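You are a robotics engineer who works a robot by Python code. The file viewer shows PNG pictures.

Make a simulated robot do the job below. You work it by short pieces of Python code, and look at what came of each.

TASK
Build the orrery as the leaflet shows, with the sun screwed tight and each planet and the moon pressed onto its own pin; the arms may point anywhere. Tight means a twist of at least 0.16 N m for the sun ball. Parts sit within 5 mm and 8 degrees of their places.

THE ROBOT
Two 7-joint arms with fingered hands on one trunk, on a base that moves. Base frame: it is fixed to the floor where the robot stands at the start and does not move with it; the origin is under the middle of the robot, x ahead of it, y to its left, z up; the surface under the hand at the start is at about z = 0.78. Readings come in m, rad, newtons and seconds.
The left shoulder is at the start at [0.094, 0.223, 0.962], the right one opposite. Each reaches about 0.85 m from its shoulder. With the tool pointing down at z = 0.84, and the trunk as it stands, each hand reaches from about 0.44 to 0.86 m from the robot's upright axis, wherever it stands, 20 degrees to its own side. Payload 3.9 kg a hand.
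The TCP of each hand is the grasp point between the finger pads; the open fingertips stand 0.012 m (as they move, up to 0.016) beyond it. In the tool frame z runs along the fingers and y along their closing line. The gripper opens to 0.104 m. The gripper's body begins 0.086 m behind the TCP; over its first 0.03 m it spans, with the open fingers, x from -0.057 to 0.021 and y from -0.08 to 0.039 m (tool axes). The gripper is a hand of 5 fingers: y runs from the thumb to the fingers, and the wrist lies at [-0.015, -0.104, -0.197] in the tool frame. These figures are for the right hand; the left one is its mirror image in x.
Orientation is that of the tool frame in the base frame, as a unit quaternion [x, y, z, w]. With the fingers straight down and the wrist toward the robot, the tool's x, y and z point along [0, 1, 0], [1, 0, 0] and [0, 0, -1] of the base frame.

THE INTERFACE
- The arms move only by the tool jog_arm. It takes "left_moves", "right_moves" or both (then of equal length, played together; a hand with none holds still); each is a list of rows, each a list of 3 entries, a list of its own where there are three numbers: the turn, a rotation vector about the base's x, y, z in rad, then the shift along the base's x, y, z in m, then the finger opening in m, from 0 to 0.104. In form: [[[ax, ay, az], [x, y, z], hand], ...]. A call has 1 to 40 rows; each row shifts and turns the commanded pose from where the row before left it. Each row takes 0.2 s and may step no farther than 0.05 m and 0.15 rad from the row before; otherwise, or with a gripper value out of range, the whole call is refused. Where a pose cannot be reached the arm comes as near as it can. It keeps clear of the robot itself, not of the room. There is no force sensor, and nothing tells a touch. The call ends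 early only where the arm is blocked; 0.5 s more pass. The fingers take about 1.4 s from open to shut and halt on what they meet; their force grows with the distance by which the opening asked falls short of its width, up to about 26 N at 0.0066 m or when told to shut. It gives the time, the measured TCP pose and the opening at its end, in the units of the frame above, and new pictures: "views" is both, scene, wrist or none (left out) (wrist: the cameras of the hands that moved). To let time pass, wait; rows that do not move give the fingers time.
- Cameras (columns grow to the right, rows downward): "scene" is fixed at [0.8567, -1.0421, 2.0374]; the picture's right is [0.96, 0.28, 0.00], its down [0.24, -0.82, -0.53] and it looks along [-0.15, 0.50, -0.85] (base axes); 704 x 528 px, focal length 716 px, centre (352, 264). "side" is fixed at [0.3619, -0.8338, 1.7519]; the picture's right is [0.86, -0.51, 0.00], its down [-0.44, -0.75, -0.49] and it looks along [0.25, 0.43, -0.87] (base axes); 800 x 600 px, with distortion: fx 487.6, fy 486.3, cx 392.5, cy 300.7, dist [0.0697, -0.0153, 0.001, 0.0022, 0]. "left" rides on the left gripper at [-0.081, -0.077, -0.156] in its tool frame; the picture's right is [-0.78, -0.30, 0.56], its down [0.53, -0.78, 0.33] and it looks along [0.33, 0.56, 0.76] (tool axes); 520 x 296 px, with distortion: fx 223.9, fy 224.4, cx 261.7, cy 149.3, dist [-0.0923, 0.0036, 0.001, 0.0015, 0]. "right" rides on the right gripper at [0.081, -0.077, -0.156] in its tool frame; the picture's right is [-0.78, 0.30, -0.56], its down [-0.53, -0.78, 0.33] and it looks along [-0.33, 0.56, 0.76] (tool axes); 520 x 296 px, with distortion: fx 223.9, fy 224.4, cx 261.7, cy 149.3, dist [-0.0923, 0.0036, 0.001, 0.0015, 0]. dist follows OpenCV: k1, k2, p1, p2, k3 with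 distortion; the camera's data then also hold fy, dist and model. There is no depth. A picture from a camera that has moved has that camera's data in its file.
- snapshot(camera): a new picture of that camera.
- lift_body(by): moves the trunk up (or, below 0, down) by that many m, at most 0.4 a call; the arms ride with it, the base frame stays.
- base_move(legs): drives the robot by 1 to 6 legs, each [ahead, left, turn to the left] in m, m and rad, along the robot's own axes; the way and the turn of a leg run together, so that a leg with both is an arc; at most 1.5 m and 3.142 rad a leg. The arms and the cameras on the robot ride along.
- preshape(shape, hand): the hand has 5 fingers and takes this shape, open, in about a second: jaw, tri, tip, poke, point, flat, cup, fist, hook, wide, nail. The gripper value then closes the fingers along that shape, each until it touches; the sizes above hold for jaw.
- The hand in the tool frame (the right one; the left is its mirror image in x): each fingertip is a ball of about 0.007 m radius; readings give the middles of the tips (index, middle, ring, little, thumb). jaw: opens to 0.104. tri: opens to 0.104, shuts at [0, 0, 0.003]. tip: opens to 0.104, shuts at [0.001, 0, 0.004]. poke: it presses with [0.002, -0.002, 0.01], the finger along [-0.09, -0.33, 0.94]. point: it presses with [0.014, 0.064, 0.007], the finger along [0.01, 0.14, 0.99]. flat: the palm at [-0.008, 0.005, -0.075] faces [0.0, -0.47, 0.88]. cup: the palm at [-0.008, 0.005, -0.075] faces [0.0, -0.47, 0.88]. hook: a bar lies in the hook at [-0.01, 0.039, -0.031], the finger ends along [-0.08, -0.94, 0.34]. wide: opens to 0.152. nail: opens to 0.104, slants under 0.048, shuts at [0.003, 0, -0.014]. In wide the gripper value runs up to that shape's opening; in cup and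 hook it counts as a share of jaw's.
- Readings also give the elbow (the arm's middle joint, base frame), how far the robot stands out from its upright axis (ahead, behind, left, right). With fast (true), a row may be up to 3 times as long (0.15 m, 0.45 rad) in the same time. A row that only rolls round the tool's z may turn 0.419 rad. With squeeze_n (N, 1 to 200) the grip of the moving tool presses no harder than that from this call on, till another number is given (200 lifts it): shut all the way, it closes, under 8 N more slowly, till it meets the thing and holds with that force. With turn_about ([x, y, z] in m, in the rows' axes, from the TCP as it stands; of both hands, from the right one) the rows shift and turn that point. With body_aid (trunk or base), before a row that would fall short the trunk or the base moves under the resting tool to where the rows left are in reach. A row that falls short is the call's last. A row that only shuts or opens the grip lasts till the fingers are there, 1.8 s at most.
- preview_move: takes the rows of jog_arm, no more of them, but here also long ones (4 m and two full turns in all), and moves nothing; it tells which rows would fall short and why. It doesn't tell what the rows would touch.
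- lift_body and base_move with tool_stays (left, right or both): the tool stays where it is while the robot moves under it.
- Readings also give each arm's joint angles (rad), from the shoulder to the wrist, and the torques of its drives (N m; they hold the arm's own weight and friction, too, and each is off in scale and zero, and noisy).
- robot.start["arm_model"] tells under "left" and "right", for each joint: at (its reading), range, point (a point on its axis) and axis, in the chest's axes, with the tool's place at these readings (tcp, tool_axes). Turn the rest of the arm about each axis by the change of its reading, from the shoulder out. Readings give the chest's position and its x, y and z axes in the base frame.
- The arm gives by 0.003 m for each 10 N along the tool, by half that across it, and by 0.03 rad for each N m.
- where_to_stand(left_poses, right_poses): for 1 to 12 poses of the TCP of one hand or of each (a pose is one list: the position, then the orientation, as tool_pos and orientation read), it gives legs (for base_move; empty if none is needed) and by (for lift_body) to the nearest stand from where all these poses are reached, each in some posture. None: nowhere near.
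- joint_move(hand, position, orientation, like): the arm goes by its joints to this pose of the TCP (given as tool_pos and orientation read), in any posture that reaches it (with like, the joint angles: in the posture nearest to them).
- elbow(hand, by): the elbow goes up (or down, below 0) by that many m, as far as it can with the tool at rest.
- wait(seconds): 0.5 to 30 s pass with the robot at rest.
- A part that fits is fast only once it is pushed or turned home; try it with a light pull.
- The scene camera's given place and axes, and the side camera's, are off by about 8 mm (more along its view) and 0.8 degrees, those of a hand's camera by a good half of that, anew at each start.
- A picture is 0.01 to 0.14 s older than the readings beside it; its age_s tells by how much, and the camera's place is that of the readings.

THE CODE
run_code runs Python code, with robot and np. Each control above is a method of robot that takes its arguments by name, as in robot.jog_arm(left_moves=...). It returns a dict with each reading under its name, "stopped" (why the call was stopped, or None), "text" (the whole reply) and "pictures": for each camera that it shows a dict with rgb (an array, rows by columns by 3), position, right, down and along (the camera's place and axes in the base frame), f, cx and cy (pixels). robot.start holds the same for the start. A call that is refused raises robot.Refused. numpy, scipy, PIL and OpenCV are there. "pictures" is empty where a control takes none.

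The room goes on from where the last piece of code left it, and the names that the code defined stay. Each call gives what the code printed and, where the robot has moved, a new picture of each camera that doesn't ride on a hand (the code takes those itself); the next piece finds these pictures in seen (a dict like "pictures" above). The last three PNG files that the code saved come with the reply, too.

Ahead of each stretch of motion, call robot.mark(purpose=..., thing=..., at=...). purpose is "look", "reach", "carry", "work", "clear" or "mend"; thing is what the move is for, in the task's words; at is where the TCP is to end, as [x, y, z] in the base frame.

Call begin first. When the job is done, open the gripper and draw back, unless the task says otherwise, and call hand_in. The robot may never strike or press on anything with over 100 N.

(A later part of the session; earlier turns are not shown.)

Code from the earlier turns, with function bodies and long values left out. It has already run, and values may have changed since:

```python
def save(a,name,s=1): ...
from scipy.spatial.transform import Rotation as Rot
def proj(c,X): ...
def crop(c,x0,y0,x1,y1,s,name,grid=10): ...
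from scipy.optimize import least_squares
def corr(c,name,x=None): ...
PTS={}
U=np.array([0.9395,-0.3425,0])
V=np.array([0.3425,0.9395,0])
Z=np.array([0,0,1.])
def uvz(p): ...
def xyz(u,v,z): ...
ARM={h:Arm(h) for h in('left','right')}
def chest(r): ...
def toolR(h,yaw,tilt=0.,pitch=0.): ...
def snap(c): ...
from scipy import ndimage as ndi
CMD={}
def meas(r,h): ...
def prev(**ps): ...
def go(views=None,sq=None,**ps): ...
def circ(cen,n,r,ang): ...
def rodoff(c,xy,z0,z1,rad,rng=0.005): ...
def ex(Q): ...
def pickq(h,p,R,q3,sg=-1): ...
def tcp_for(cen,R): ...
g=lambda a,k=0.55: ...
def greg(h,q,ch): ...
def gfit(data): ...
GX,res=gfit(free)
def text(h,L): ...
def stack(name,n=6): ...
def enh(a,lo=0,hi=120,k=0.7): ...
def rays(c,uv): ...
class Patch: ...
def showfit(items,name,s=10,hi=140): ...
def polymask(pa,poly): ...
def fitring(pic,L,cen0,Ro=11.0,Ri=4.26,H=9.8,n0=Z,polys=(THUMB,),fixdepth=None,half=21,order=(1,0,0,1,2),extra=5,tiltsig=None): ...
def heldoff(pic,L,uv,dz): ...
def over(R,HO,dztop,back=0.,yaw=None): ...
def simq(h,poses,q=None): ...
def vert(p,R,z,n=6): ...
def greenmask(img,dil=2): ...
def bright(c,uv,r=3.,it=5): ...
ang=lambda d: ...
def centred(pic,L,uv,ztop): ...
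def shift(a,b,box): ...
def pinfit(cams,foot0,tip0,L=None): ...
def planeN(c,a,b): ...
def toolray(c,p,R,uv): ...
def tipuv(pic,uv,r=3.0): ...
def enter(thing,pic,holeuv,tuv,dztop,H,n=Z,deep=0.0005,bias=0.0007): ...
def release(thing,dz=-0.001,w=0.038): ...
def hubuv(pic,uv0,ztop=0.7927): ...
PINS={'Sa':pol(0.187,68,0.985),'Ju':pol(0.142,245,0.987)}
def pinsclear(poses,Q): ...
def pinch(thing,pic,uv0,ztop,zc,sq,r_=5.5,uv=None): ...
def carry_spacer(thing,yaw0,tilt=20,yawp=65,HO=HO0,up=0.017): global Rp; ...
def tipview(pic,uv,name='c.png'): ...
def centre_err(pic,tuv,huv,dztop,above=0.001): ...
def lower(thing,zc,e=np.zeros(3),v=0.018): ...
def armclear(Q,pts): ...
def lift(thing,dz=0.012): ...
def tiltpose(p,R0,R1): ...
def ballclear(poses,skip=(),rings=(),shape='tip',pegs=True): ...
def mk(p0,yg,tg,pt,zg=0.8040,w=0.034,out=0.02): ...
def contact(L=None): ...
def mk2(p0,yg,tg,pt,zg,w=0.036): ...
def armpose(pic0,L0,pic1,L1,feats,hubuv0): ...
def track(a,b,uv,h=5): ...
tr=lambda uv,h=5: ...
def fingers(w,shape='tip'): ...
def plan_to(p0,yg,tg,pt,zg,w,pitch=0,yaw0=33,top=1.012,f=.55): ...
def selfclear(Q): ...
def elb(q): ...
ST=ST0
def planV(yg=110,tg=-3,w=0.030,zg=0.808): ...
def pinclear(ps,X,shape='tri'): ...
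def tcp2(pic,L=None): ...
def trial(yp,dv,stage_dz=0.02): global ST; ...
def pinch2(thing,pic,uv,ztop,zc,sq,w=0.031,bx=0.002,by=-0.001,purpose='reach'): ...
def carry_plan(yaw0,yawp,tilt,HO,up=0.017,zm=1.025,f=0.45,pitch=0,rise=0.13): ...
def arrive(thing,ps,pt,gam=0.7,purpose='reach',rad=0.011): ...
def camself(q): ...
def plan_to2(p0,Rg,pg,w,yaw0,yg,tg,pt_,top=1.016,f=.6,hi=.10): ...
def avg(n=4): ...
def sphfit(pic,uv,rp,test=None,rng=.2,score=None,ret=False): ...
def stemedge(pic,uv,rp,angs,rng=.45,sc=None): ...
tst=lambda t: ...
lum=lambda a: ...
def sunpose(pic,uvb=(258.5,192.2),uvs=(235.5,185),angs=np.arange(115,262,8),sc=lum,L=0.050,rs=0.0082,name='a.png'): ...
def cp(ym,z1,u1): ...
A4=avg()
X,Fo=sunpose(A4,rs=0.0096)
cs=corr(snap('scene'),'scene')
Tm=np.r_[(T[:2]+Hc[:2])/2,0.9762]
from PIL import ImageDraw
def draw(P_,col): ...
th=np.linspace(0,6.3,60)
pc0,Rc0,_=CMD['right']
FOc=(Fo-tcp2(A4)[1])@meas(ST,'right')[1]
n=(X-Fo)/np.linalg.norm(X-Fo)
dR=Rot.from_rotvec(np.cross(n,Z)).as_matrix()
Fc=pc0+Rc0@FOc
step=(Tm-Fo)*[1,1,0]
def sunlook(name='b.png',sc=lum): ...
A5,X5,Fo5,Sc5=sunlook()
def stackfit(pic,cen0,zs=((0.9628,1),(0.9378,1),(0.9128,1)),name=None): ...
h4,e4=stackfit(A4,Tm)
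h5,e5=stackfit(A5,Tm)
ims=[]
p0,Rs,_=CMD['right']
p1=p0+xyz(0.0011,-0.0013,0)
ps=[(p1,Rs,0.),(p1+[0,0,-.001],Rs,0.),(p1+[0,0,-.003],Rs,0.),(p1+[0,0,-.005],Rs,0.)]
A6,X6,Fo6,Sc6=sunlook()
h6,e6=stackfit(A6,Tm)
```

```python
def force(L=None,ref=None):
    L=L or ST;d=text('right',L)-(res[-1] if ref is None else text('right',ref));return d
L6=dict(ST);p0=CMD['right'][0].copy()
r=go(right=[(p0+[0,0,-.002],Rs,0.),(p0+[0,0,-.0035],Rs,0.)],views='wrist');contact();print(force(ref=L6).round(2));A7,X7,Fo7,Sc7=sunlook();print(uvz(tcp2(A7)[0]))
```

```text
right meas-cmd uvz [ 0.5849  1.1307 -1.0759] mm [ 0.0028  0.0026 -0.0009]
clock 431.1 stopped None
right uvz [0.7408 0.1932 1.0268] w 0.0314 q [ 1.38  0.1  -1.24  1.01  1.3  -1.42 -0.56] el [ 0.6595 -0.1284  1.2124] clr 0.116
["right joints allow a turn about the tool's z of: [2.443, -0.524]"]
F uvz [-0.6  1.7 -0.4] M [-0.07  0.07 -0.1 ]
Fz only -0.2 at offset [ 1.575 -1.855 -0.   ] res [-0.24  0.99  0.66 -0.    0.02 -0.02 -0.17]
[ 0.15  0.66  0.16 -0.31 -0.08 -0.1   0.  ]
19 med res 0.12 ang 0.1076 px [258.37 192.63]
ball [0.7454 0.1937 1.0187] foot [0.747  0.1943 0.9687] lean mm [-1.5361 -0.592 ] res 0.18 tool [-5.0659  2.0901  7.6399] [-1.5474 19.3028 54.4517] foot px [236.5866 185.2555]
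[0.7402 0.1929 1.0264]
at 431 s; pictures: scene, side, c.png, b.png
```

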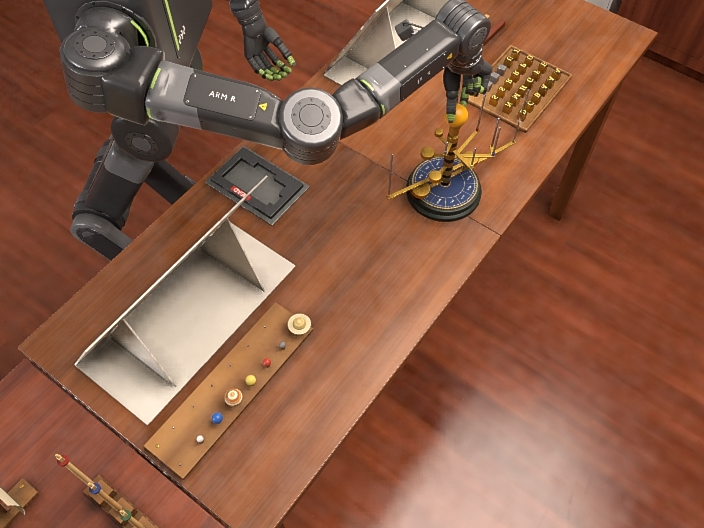

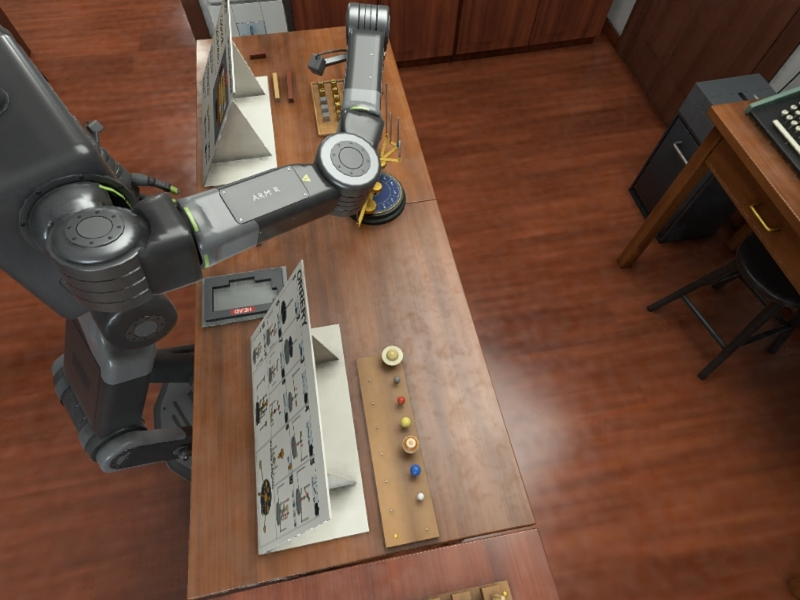

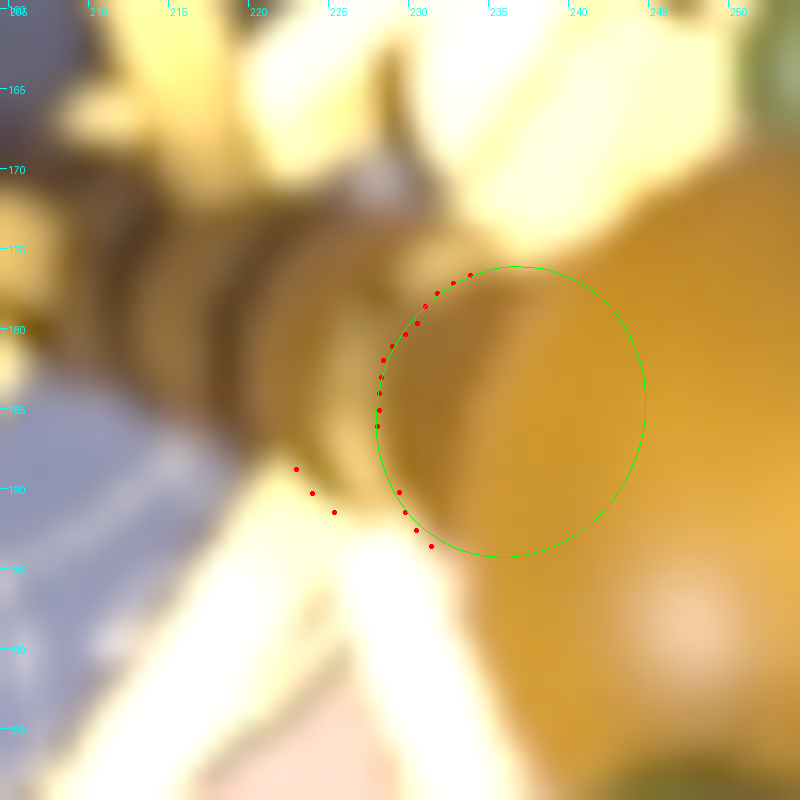

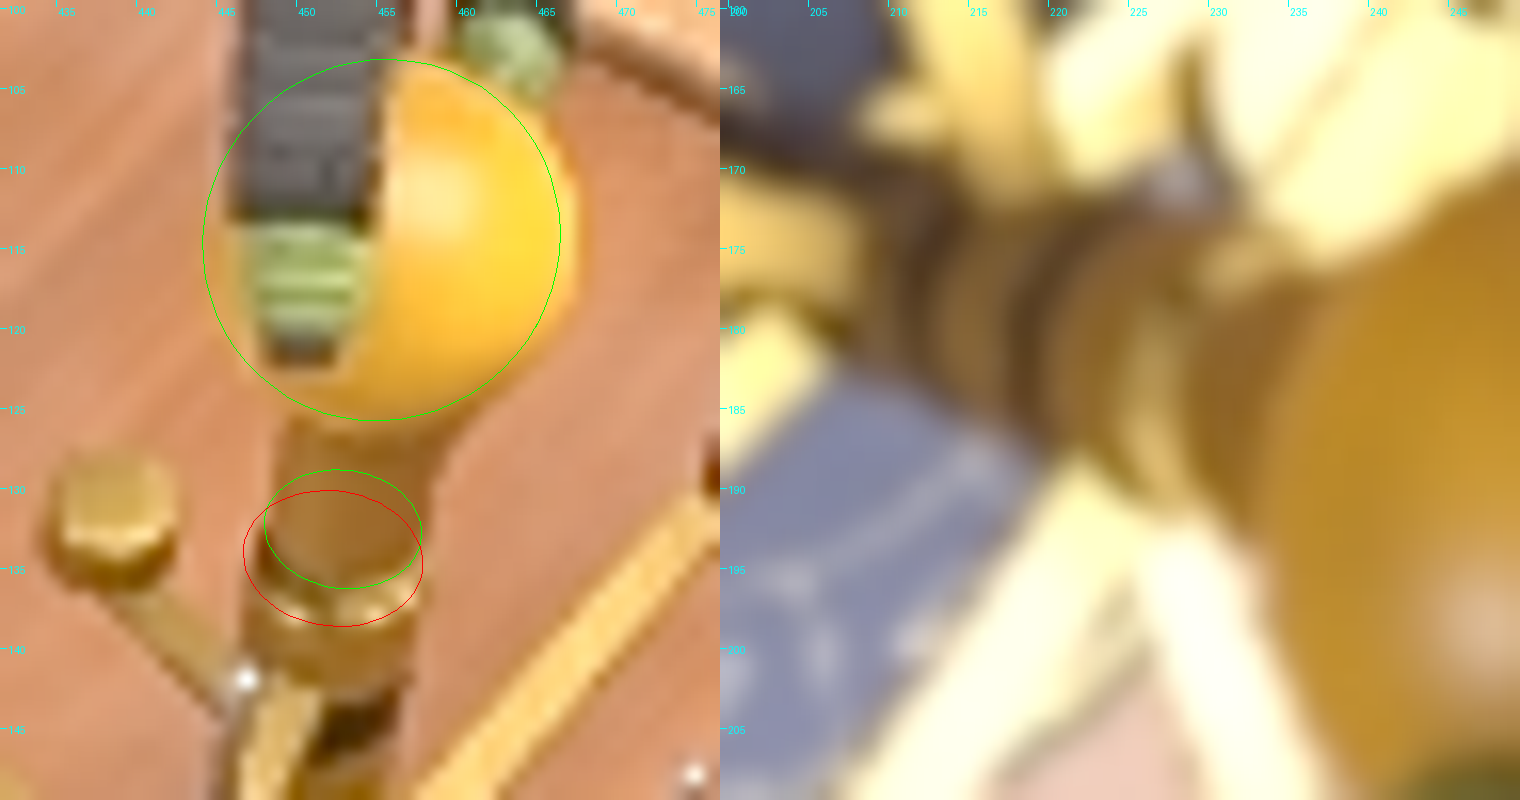

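```python
L7=dict(ST);p0=CMD['right'][0]+xyz(0.0009,0.0003,0)
r=go(right=[(p0+[0,0,-.0015],Rs,0.),(p0+[0,0,-.003],Rs,0.)],views='wrist');contact();print(force(ref=L6).round(2));A8,X8,Fo8,Sc8=sunlook();print(uvz(tcp2(A8)[0]),ST['right_fingertips'])
```

```text
right meas-cmd uvz [-0.6321  1.9924  0.6241] mm [ 0.0024  0.0042 -0.0033]
clock 431.7 stopped None
right uvz [0.7405 0.1944 1.0255] w 0.0315 q [ 1.38  0.09 -1.24  1.    1.3  -1.42 -0.56] el [ 0.6567 -0.1275  1.209 ] clr 0.116
["right joints allow a turn about the tool's z of: [2.443, -0.524]"]
F uvz [-1.4 -0.8  1.6] M [ 0.02  0.17 -0.11]
Fz only 1.8 at offset [-0.297 -0.086  0.   ] res [-0.2   0.13  0.54 -0.1   0.01 -0.02 -0.14]
[-0.4  -0.16 -0.21 -0.43 -0.28  0.33 -0.06]
19 med res 0.1 ang 0.1081 px [258.43 193.05]
ball [0.7462 0.1936 1.0176] foot [0.7464 0.194  0.9676] lean mm [-0.1841 -0.3296] res 0.17 tool [-5.4189  1.7068  7.6438] [-0.6186 19.0405 54.2967] foot px [235.7475 184.7984]
[0.7402 0.1935 1.0251] [[0.0082, 0.0218, 0.0031], [-0.0085, 0.0249, 0.0037], [-0.0256, -0.0034, -0.065], [-0.0369, -0.0061, -0.0702], [-0.0001, -0.0243, 0.0027]]
at 432 s; pictures: scene, side, c.png, b.png
```

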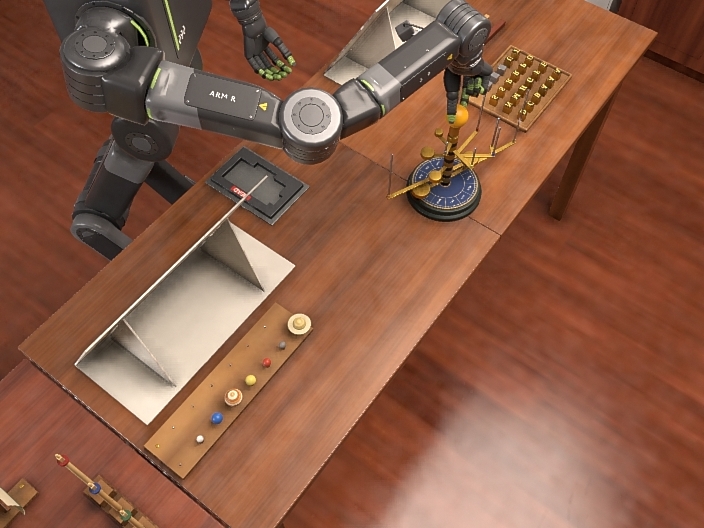

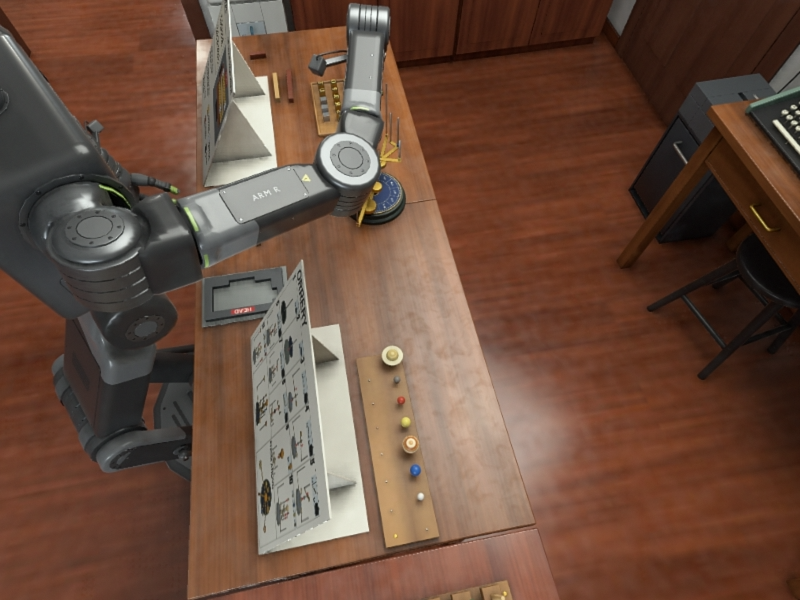

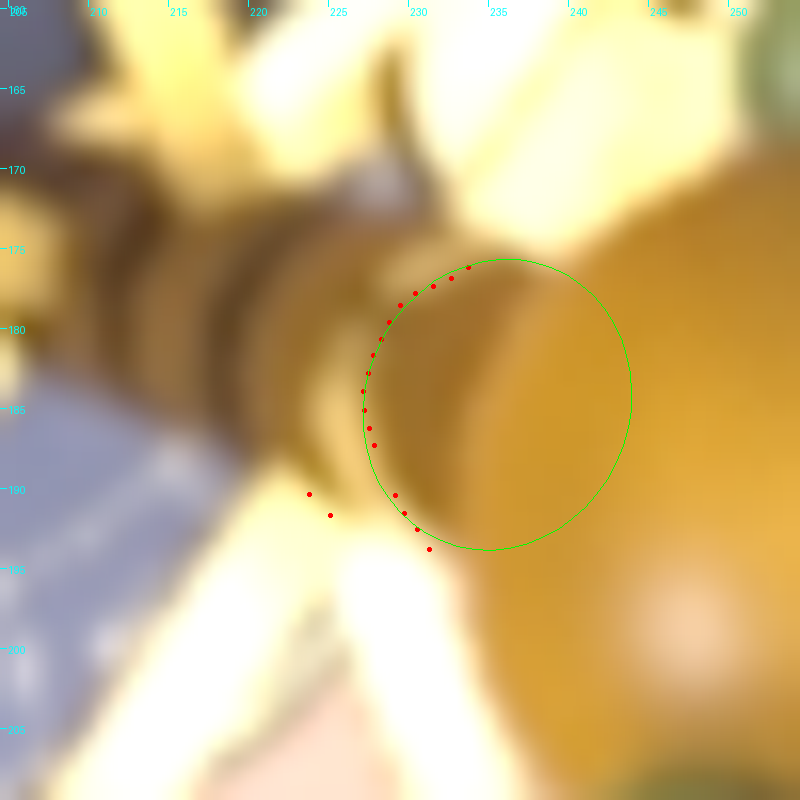

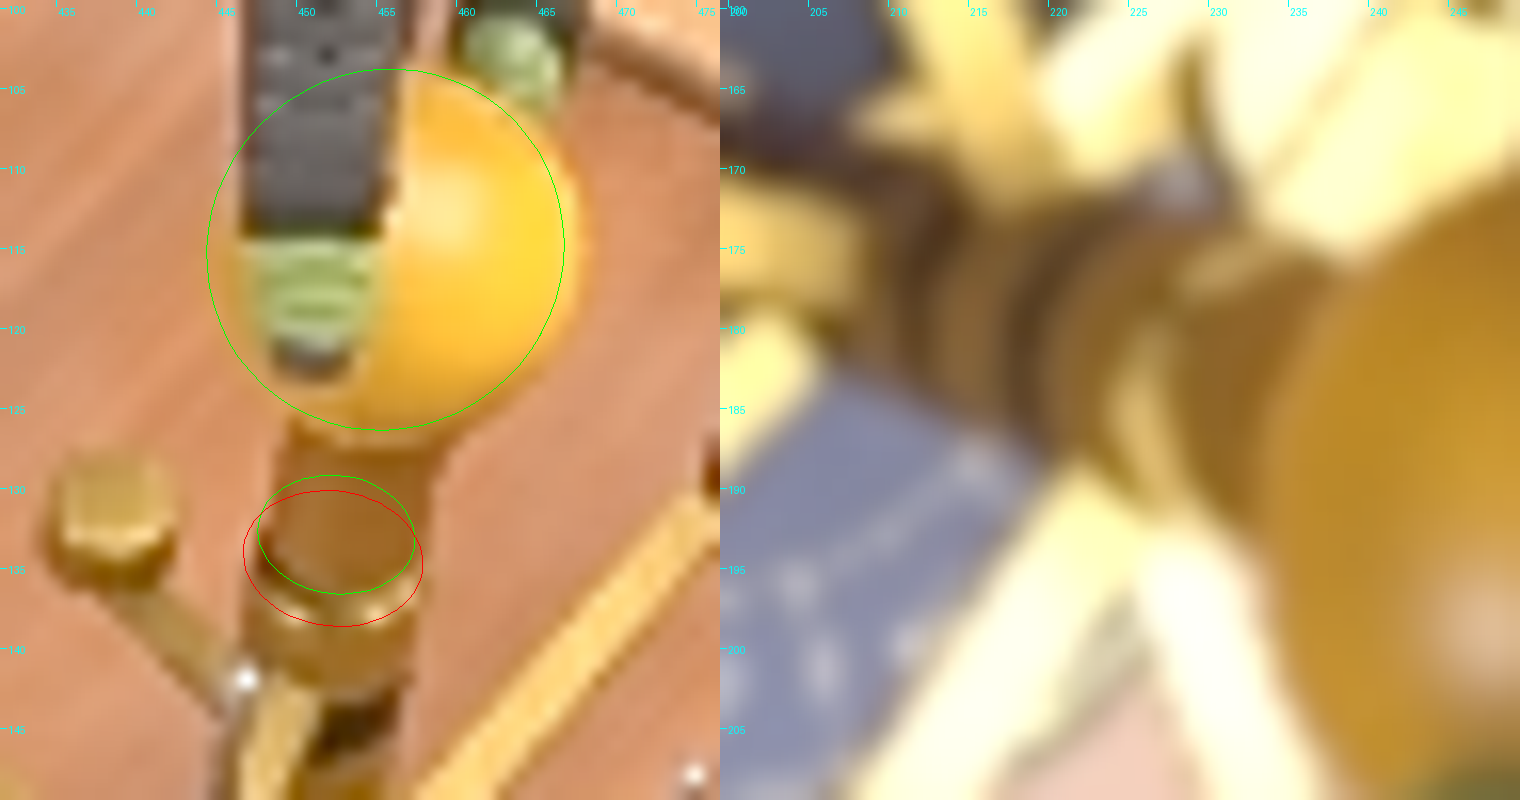

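```python
FOc=np.array([-0.0006,0.019,0.0543]);pS,RS0,_=CMD['right'];AX=pS+RS0@FOc;print(uvz(AX));YS=ang(RS0[:,1]);print(YS)
Rz=lambda d:Rot.from_rotvec(np.radians(d)*Z).as_matrix()
def turn(deg,dz=0.,dxy=np.zeros(3),w=0.,step=8.3,ax=None):
    p,R,_=CMD['right'];a=AX if ax is None else ax
    n=int(np.ceil(abs(deg)/step))+1;sp=np.minimum(1,np.minimum(np.arange(1,n+1),np.arange(n,0,-1))/2);k=np.cumsum(sp)/sp.sum()
    return [(a+Rz(deg*t)@(p-a)+t*(dxy+[0,0,dz]),Rz(deg*t)@R,w) for t in k]
def savg(n=3): return np.mean([snap('scene')['rgb'].astype(float) for _ in range(n)],0)
def dialrot(S1,S2):
    """turn of the dial between two scene pictures, degrees (ccw positive)"""
    t=np.radians(np.arange(0,360,1.));C=np.r_[PTS['ptop'][:2],0.8128]
    def pol_(S): return np.array([ndi.map_coordinates(S.mean(2),proj(cs,C+r*np.c_[np.cos(t),np.sin(t),0*t]).T[::-1]+[[0.05],[-1.0]],order=1) for r in np.linspace(.043,.058,8)])
    a,b=pol_(S1),pol_(S2);ok=lambda x:np.clip(x,40,150)-ndi.uniform_filter1d(np.clip(x,40,150),15,axis=1,mode='wrap')
    a,b=ok(a),ok(b);cc=np.array([(np.roll(a,k,1)*b).sum() for k in range(-40,41)]);i=cc.argmax();i=min(max(i,1),79)
    return round(i-40+.5*(cc[i-1]-cc[i+1])/(cc[i-1]-2*cc[i]+cc[i+1]),1),round(cc[i]/np.sqrt((a*a).sum()*(b*b).sum()),2)
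def mz(L=None):
    L=L or ST;d=text('right',L)-res[-1];t,R,pts,ax=ARM['right'].fk(np.array(L['right_joint angles']),chest(L));print('tau res',d.round(2),'ax z',ax[:,2].round(2))
ps=turn(-80,dz=-0.0012,dxy=xyz(0,0.0005,0));Q,cl=simq('right',ps);print(len(ps),Q[-1].round(2),cl.min())
robot.mark(purpose='work',thing='sun ball',at=ps[-1][0].tolist())
L8=dict(ST);mz();r=go(right=ps,views='wrist');contact();mz();Sc9=savg();print(dialrot(Sc8,Sc9),ST['right_fingertips'])
A9=avg();save(np.hstack([np.array(crop(enh(x,0,220),432,100,477,150,12,None,grid=5)) for x in(Sc8,Sc9)]),'a.png');crop(enh(A9['rgb'].astype(float),0,230),200,150,290,230,10,'b.png');sphfit(A9,(258.5,192.2),25.5,tst)
```

```text
[0.7477 0.1935 0.9677]
106.02211298661744
11 [ 1.4   0.   -1.29  0.94  0.97 -1.58  0.86] 0.11547043714089994
tau res [-0.63  0.23 -0.   -0.14 -0.47  0.19 -0.3 ] ax z [ 0.   -0.98 -0.19  0.93  0.15 -0.06 -0.95]
right meas-cmd uvz [-1.5545  0.1112  0.9241] mm [ 0.0045 -0.0075 -0.0061]
clock 434.3 stopped None
right uvz [0.7439 0.2004 1.0246] w 0.0314 q [ 1.4   0.   -1.3   0.95  0.97 -1.58  0.88] el [ 0.6441 -0.1     1.2143] clr 0.121
["right joints allow a turn about the tool's z of: [0.698, -1.222]"]
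F uvz [-1.  -2.4  2.6] M [-0.05  0.08 -0.11]
Fz only 2.6 at offset [-0.125 -0.229  0.   ] res [-0.22 -0.16  0.13  0.39  0.02  0.06 -0.26]
tau res [-1.09 -0.12 -0.11  0.35 -0.12  0.65 -0.09] ax z [ 0.   -0.99 -0.17  0.95  0.11  0.3  -0.95]
(-0.0, 0.99) [[0.009, 0.0207, 0.0032], [-0.0085, 0.0249, 0.0037], [-0.0256, -0.0034, -0.065], [-0.0369, -0.0061, -0.0702], [-0.0014, -0.0244, 0.0019]]
19 med res 0.07 ang 0.107 px [259.74 194.18]
at 434 s; pictures: scene, side, a.png, b.png
```

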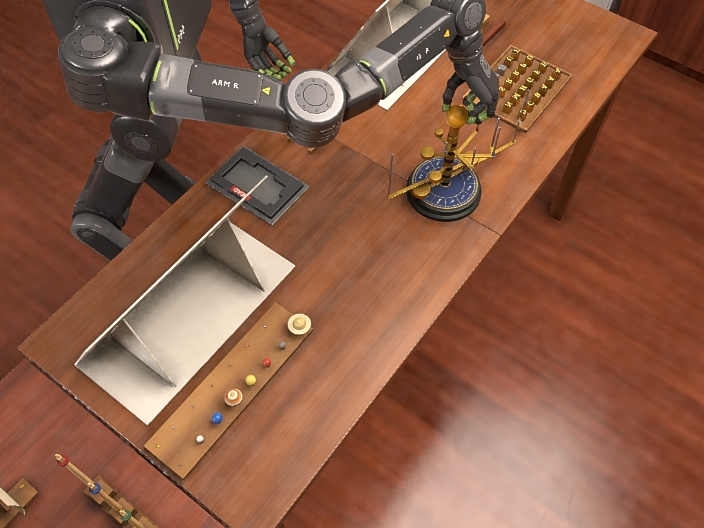

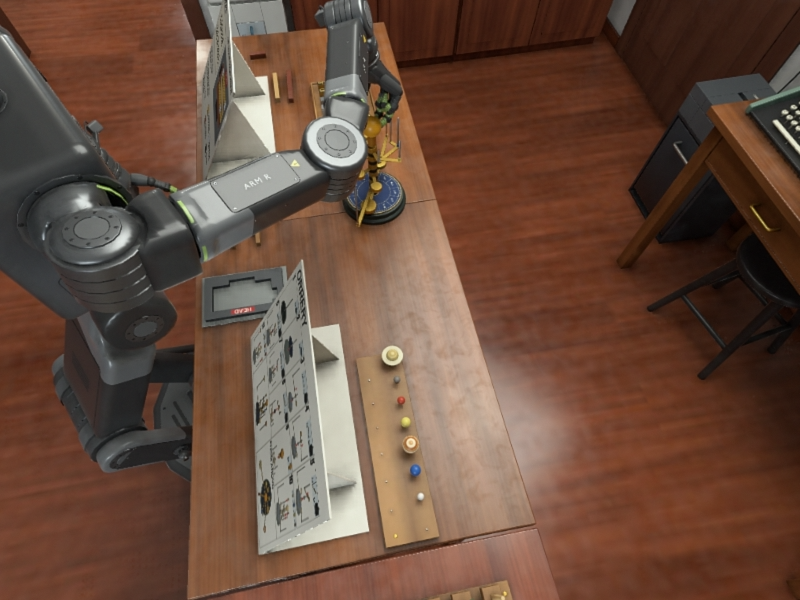

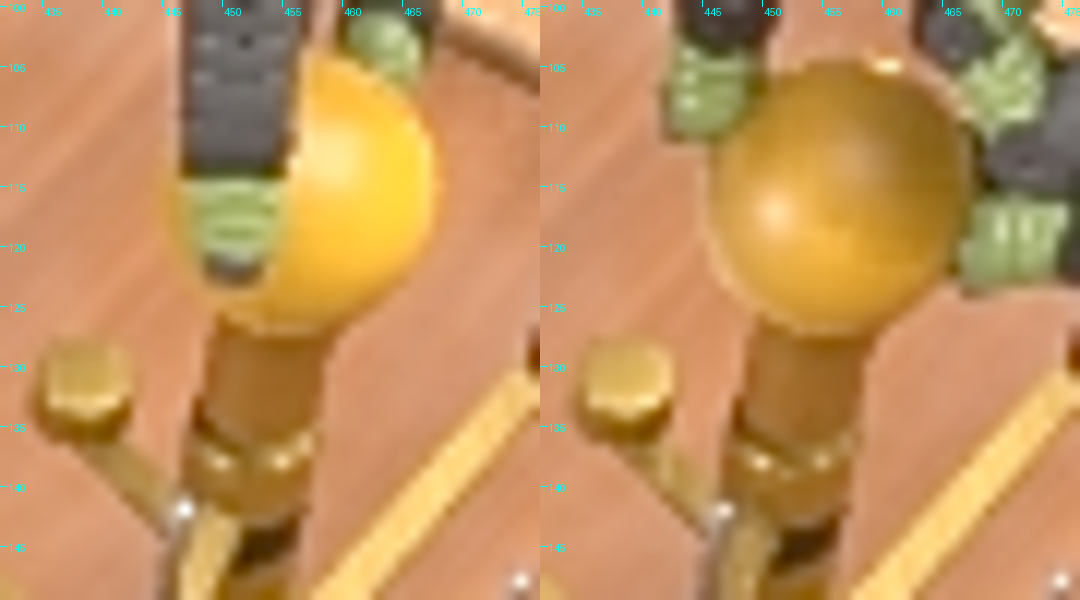

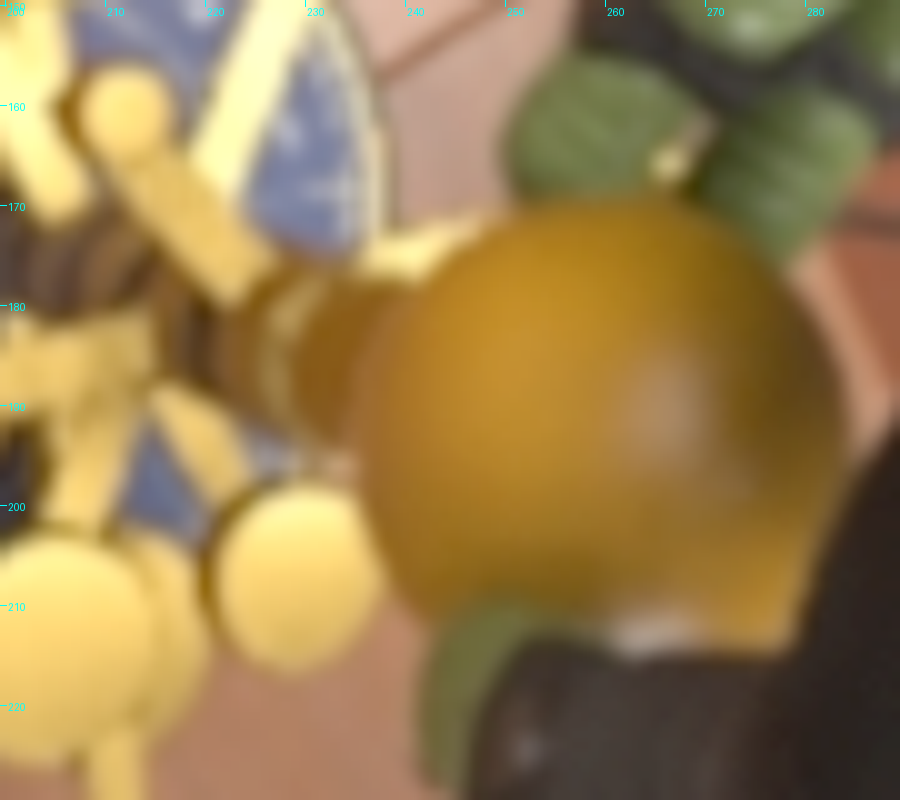

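```python
AX=AX+xyz(0,0.0005,-0.0012)
ps=turn(-78,dz=-0.0005,dxy=xyz(-0.0015,-0.0015,0));Q,cl=simq('right',ps);print(len(ps),Q[-1].round(2),cl.min());AX=AX+xyz(-0.0015,-0.0015,-0.0005)
robot.mark(purpose='work',thing='sun ball',at=ps[-1][0].tolist())
r=go(right=ps,views='wrist');contact();mz();Sc10=savg();print(dialrot(Sc8,Sc10),ST['right_fingertips'])
A10=avg();save(np.hstack([np.array(crop(enh(x,0,220),432,100,477,150,10,None,grid=5)) for x in(Sc8,Sc9,Sc10)]),'a.png');crop(enh(A10['rgb'].astype(float),0,230),200,150,290,230,10,'b.png');sphfit(A10,(259.5,193.5),25.5,tst)
def sh(S1,S2,box): return shift({'rgb':S1},{'rgb':S2},box).round(2)
print('stack',sh(Sc8,Sc10,(440,152,460,175)))
```

```text
11 [ 1.43 -0.19 -1.18  0.54  0.92 -1.87  1.98] 0.12071526041928171
right meas-cmd uvz [0.183  1.2263 1.8241] mm [-0.004 -0.006 -0.001]
clock 436.9 stopped None
right uvz [0.7521 0.1972 1.025 ] w 0.0323 q [ 1.48 -0.18 -1.41  0.54  1.16 -1.81  2.03] el [ 0.6091 -0.0515  1.2445] clr 0.154
["right joints allow a turn about the tool's z of: [0.0, -2.967]"]
F uvz [-2.5 -2.1  2.6] M [ 0.05  0.09 -0.16]
Fz only 2.5 at offset [-0.242 -0.169  0.   ] res [ 0.1   0.61 -0.63  0.42 -0.04  0.08 -0.34]
tau res [-0.57  0.65 -0.98  0.4  -0.39  0.74 -0.12] ax z [ 0.   -1.   -0.09  0.98  0.01  0.22 -0.95]
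(0.0, 1.0) [[0.0084, 0.0213, 0.0038], [-0.0101, 0.0253, 0.0041], [-0.0256, -0.0034, -0.065], [-0.0369, -0.0061, -0.0702], [0.0002, -0.0242, 0.0033]]
19 med res 1.12 ang 0.1099 px [258.53 193.15]
stack [-0.01 -0.  ]
at 437 s; pictures: scene, side, a.png, b.png
```

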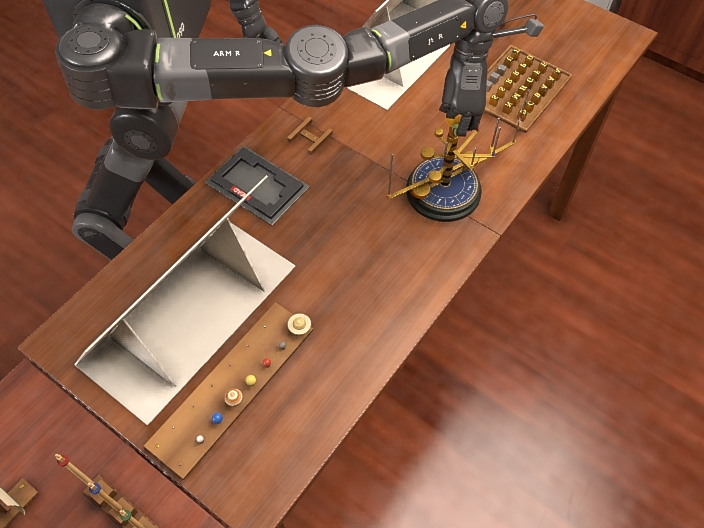

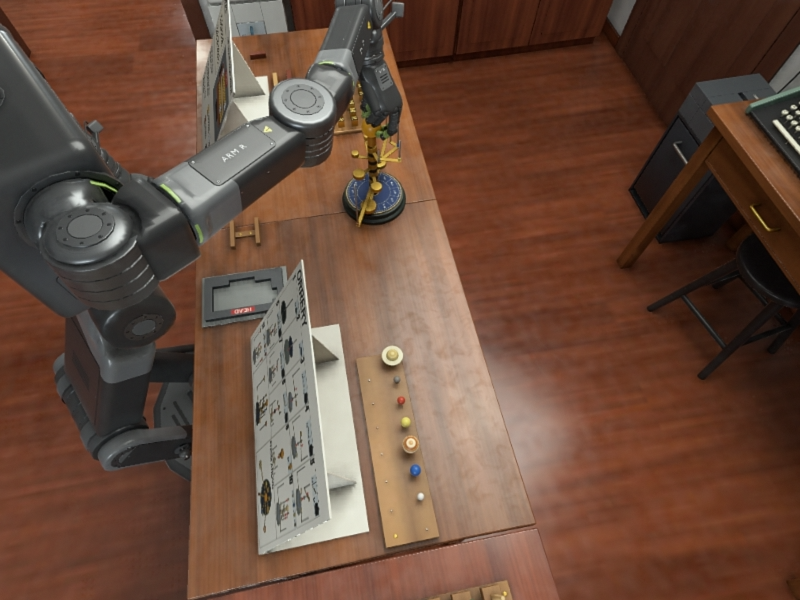

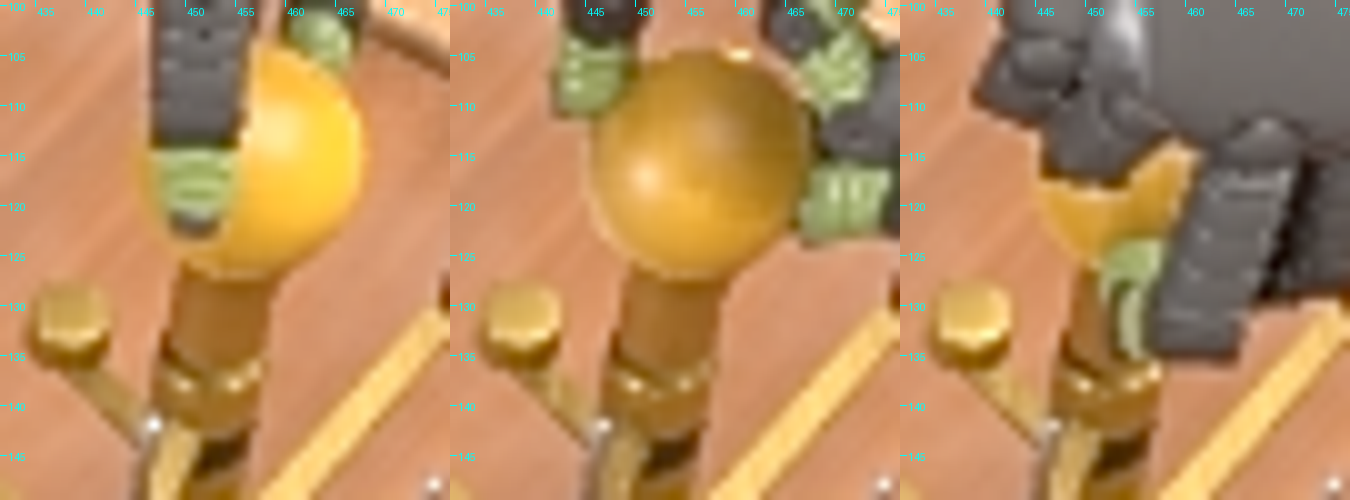

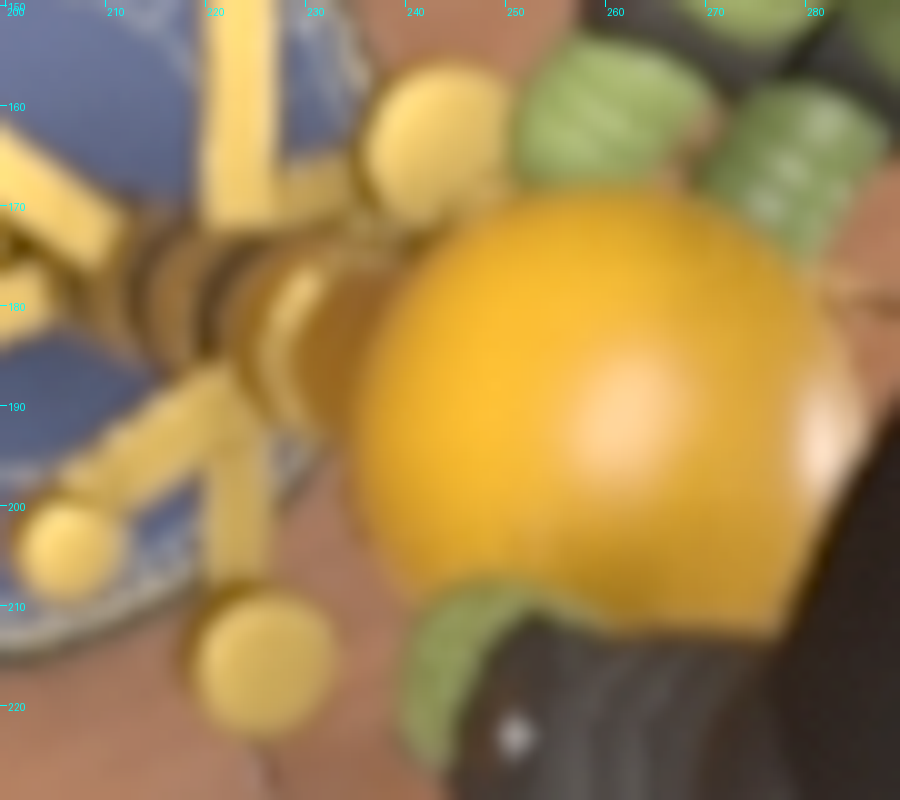

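```python
BO2=np.array([-0.004,0.002,0.0055]);ZB=1.0170
def Bc(yaw,z): 
    t=(110-yaw)/180;return xyz(0.7472-0.0016*t,0.1930-0.001*t,z)
def gp(yaw,z,tg=0,pt_=20): R=toolR('right',yaw,tg,pt_);return Bc(yaw,z)-R@BO2,R
def ease(n): sp=np.minimum(1,np.minimum(np.arange(1,n+1),np.arange(n,0,-1))/2);return np.cumsum(sp)/sp.sum()
def swing(y0,y1,z,w=0.056):
    p,R,_=CMD['right'];n=int(np.ceil(abs(y1-y0)/8.2))+1;out=[]
    pa,Ra=gp(y0,z);dp=p-pa;dr=Rot.from_matrix(Ra.T@R).as_rotvec()
    for t in ease(n):
        pb,Rb=gp(y0+(y1-y0)*t,z);k=max(0,1-t*2);out.append((pb+dp*k,Rb@Rot.from_rotvec(dr*k).as_matrix(),w))
    return out
y0=ang(CMD['right'][1][:,1]);print(y0)
ps=[(CMD['right'][0],CMD['right'][1],0.056)]+swing(y0,110,ZB);Q,cl=simq('right',ps);print(len(ps),Q[-1].round(2),cl.min(),min(camself(q) for q in Q))
print({k:pinclear(ps,PINS[k],'tri').min().round(4) for k in('Me','Ve','Ea')})
SUb=np.r_[PTS['ptop'][:2],ZB];d_=[]
for p,R,w in ps:
    C,r_=fingers(w,'tri');d_.append((np.linalg.norm(p+C@R.T-SUb,axis=1)-r_-0.021).min())
print(np.round(d_,4));prev(right=ps)
ps2=[gp(y,ZB)+(0,) for y in np.linspace(110,-85,14)];Q2,cl2=simq('right',ps2,Q[-1]);print(Q2[-4:].round(2))
```

```text
-51.977887013382556
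22 [ 1.43  0.06 -1.35  0.83  1.52 -1.4  -0.69] 0.1347904699336772 0.09077452089115423
{'Me': 0.0191, 'Ve': 0.0258, 'Ea': 0.0514}
[0.007  0.007  0.0068 0.0068 0.007  0.0072 0.0074 0.0072 0.0067 0.0063 0.0058 0.0054 0.0053 0.0051 0.005  0.0049 0.0048 0.0047 0.0046 0.0045 0.0044
 0.0044]
every row is in reach
right fingertips at the last pose, as now bent (base frame): [[0.756, -0.054, 1.011], [0.775, -0.051, 1.01], [0.79, -0.055, 1.085], [0.802, -0.055, 1.09], [0.765, -0.097, 1.028]]
[[ 1.46 -0.01 -1.45  0.89  1.15 -1.74  2.06]
 [ 1.46 -0.05 -1.42  0.81  1.16 -1.8   2.28]
 [ 1.45 -0.09 -1.39  0.73  1.17 -1.85  2.49]
 [ 1.45 -0.13 -1.35  0.64  1.19 -1.88  2.71]]
at 437 s; pictures: scene, side
```

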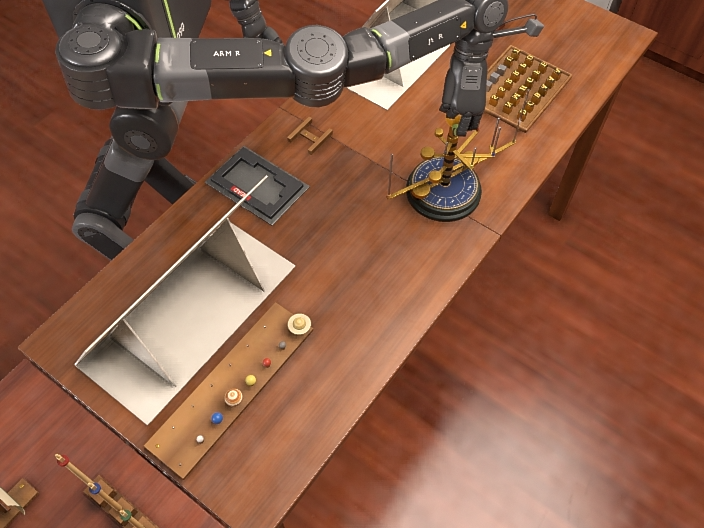

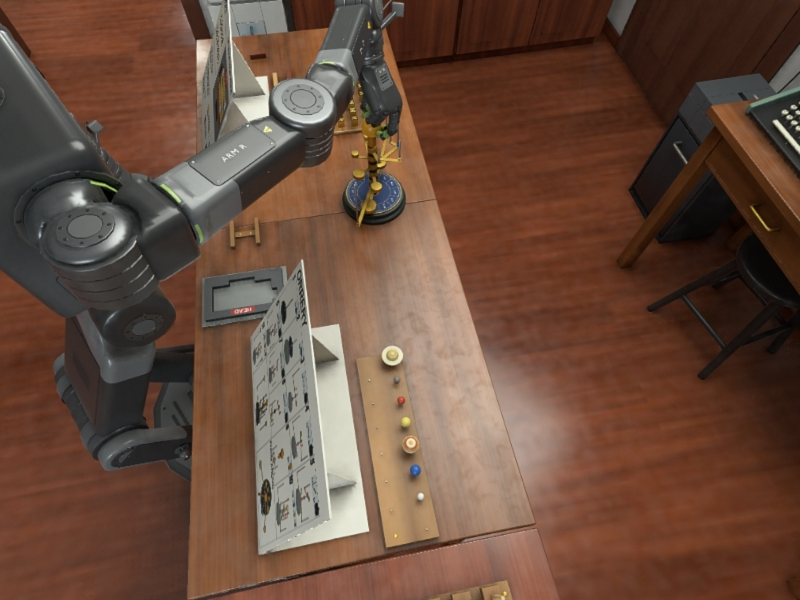

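```python
import inspect
def yawof(R):
    y=R[:,1];return np.degrees(np.arctan2(y@V,y@U))
p,R,_=CMD['right'];y0=yawof(R);print(y0)
w=0.061
ps=[(p,R,w)]+swing(y0,110,ZB,w)
Q,cl=simq('right',ps);print(cl.min(),Q[-1].round(2))
print('pins',[round(pinclear(ps,PINS[k]).min(),4) for k in PINS if k!='post'])
ctr=np.array([AX[0],AX[1],ZB])
d=[]
for p_,R_,w_ in ps:
    C,r_=fingers(w_,'tri');C=p_+C@R_.T;d.append((np.linalg.norm(C-ctr,axis=1)-r_-0.021).min())
print(np.round(d,4))
prev(right=ps)
```

```text
-51.977887013382556
0.1347904699336772 [ 1.43  0.06 -1.35  0.83  1.52 -1.4  -0.69]
pins [0.1393, 0.1055, 0.074, 0.0498, 0.0531, 0.0236, 0.0182]
[0.0089 0.009  0.0093 0.0094 0.0095 0.0095 0.0095 0.0094 0.0092 0.009  0.0087 0.0087 0.0087 0.0088 0.0088 0.0089 0.0089 0.0089 0.0089 0.0088 0.0087
 0.0087]
every row is in reach
right fingertips at the last pose, as now bent (base frame): [[0.756, -0.054, 1.011], [0.775, -0.051, 1.01], [0.79, -0.055, 1.085], [0.802, -0.055, 1.09], [0.765, -0.097, 1.028]]
at 437 s; pictures: scene, side
```

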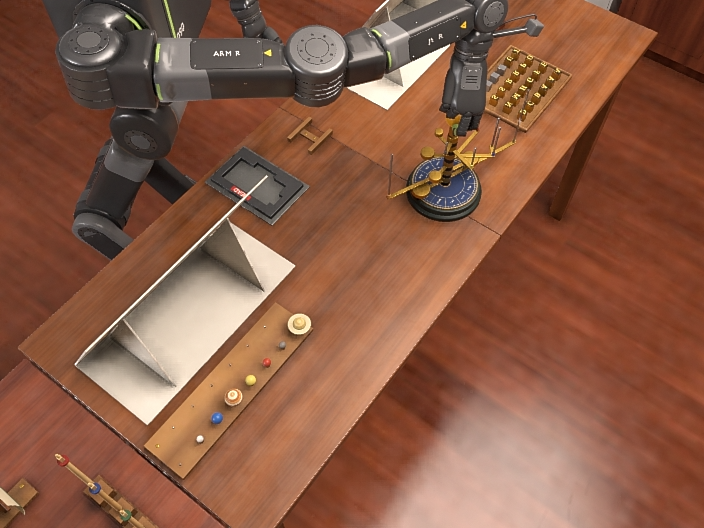

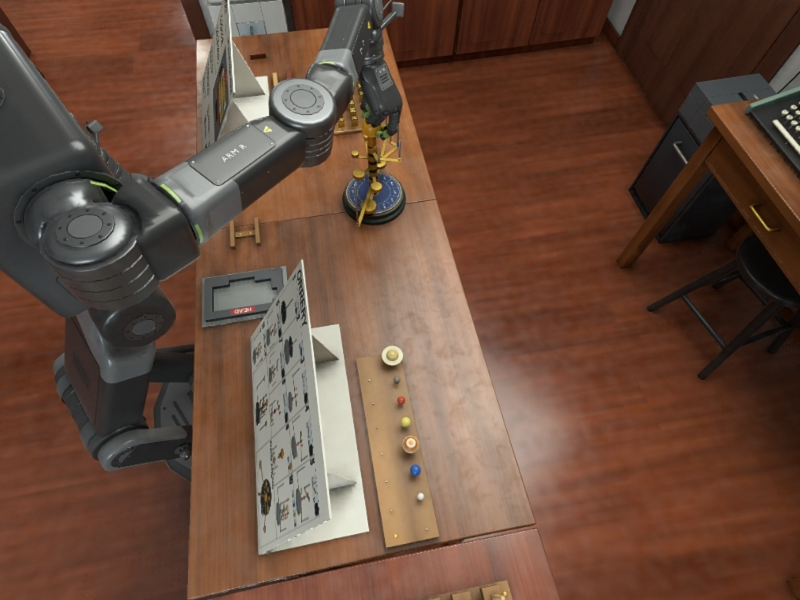

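```python
robot.mark(purpose='reach',thing='sun ball (new grip for the next turn)',at=[float(x) for x in ps[-1][0]])
r=go(right=ps,views='wrist')
mz();contact()
pR=avg('right',3) if 'cam' in inspect.signature(avg).parameters else None
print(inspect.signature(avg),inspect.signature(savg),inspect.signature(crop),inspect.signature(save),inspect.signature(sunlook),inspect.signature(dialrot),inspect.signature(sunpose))
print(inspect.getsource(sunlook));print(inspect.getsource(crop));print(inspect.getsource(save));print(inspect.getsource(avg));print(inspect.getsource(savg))
```

```text
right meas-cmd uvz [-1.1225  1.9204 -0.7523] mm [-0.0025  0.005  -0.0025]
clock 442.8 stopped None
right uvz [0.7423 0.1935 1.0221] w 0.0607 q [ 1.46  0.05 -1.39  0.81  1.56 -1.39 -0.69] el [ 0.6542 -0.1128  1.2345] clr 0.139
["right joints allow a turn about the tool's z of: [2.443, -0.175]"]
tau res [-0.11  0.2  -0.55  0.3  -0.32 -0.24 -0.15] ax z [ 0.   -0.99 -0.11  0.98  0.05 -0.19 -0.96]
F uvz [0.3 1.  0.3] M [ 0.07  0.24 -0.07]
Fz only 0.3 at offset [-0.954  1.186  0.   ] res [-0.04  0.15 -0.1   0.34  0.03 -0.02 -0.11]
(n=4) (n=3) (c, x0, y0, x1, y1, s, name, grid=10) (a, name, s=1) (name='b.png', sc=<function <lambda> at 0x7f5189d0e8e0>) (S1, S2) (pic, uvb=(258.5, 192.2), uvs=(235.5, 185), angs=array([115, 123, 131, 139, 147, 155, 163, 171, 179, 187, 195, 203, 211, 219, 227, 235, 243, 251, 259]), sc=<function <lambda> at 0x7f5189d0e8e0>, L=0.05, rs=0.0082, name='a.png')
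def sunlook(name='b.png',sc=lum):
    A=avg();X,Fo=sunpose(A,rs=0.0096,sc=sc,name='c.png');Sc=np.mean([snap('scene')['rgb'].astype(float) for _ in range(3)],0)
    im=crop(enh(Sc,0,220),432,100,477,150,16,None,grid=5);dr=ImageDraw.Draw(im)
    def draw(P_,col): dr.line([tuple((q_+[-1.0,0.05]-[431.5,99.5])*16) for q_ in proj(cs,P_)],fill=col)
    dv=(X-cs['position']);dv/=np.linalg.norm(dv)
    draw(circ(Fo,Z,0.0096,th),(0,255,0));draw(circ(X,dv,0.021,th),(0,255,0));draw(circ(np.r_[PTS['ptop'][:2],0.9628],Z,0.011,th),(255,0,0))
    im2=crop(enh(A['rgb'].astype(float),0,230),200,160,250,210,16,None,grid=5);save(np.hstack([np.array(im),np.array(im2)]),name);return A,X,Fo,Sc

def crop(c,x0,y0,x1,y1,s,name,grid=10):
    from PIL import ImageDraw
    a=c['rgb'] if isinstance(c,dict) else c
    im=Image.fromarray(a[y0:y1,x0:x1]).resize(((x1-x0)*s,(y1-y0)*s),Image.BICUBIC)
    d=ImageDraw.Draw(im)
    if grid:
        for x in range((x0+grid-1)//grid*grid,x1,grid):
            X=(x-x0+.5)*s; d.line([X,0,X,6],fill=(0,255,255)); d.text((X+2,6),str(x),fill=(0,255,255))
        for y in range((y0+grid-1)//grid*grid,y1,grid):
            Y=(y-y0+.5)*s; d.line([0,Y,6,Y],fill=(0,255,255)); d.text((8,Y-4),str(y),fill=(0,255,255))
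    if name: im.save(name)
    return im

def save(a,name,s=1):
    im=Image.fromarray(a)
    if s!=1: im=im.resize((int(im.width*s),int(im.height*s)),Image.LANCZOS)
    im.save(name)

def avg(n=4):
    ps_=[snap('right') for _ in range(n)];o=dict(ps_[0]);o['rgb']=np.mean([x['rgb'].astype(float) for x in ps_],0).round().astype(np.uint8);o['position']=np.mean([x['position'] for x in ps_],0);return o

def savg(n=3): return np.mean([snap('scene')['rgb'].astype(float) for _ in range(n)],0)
at 443 s; pictures: scene, side
```

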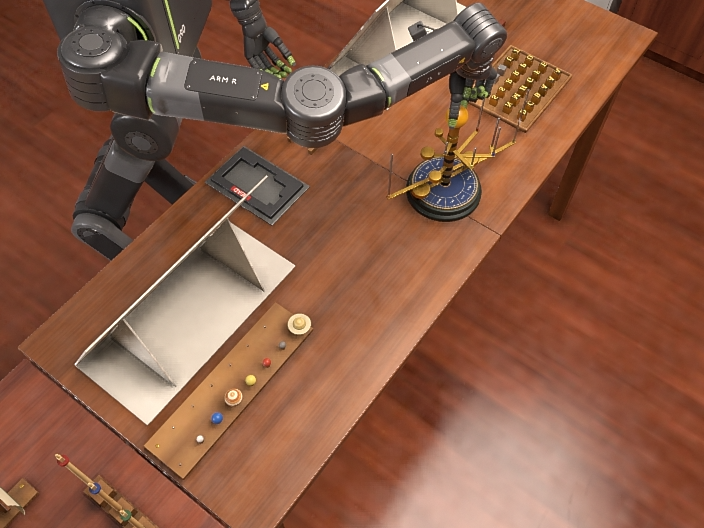

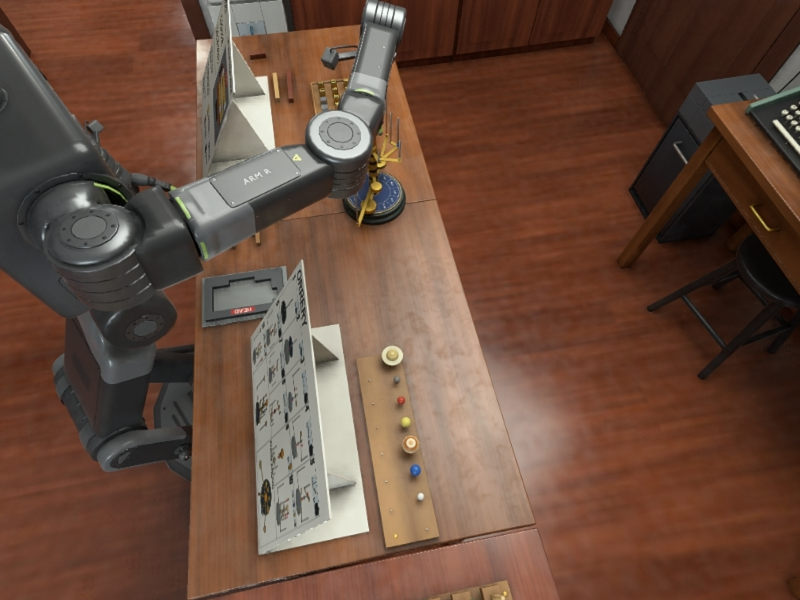

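```python
A=avg();save(A['rgb'],'a.png',2)
Sc=savg(4);Sc9=Sc
im=crop(enh(Sc,0,220),432,95,482,150,16,'b.png',grid=5)
print(dialrot(Sc8,Sc))
```

```text
(0.0, 1.0)
at 443 s; pictures: a.png, b.png
```

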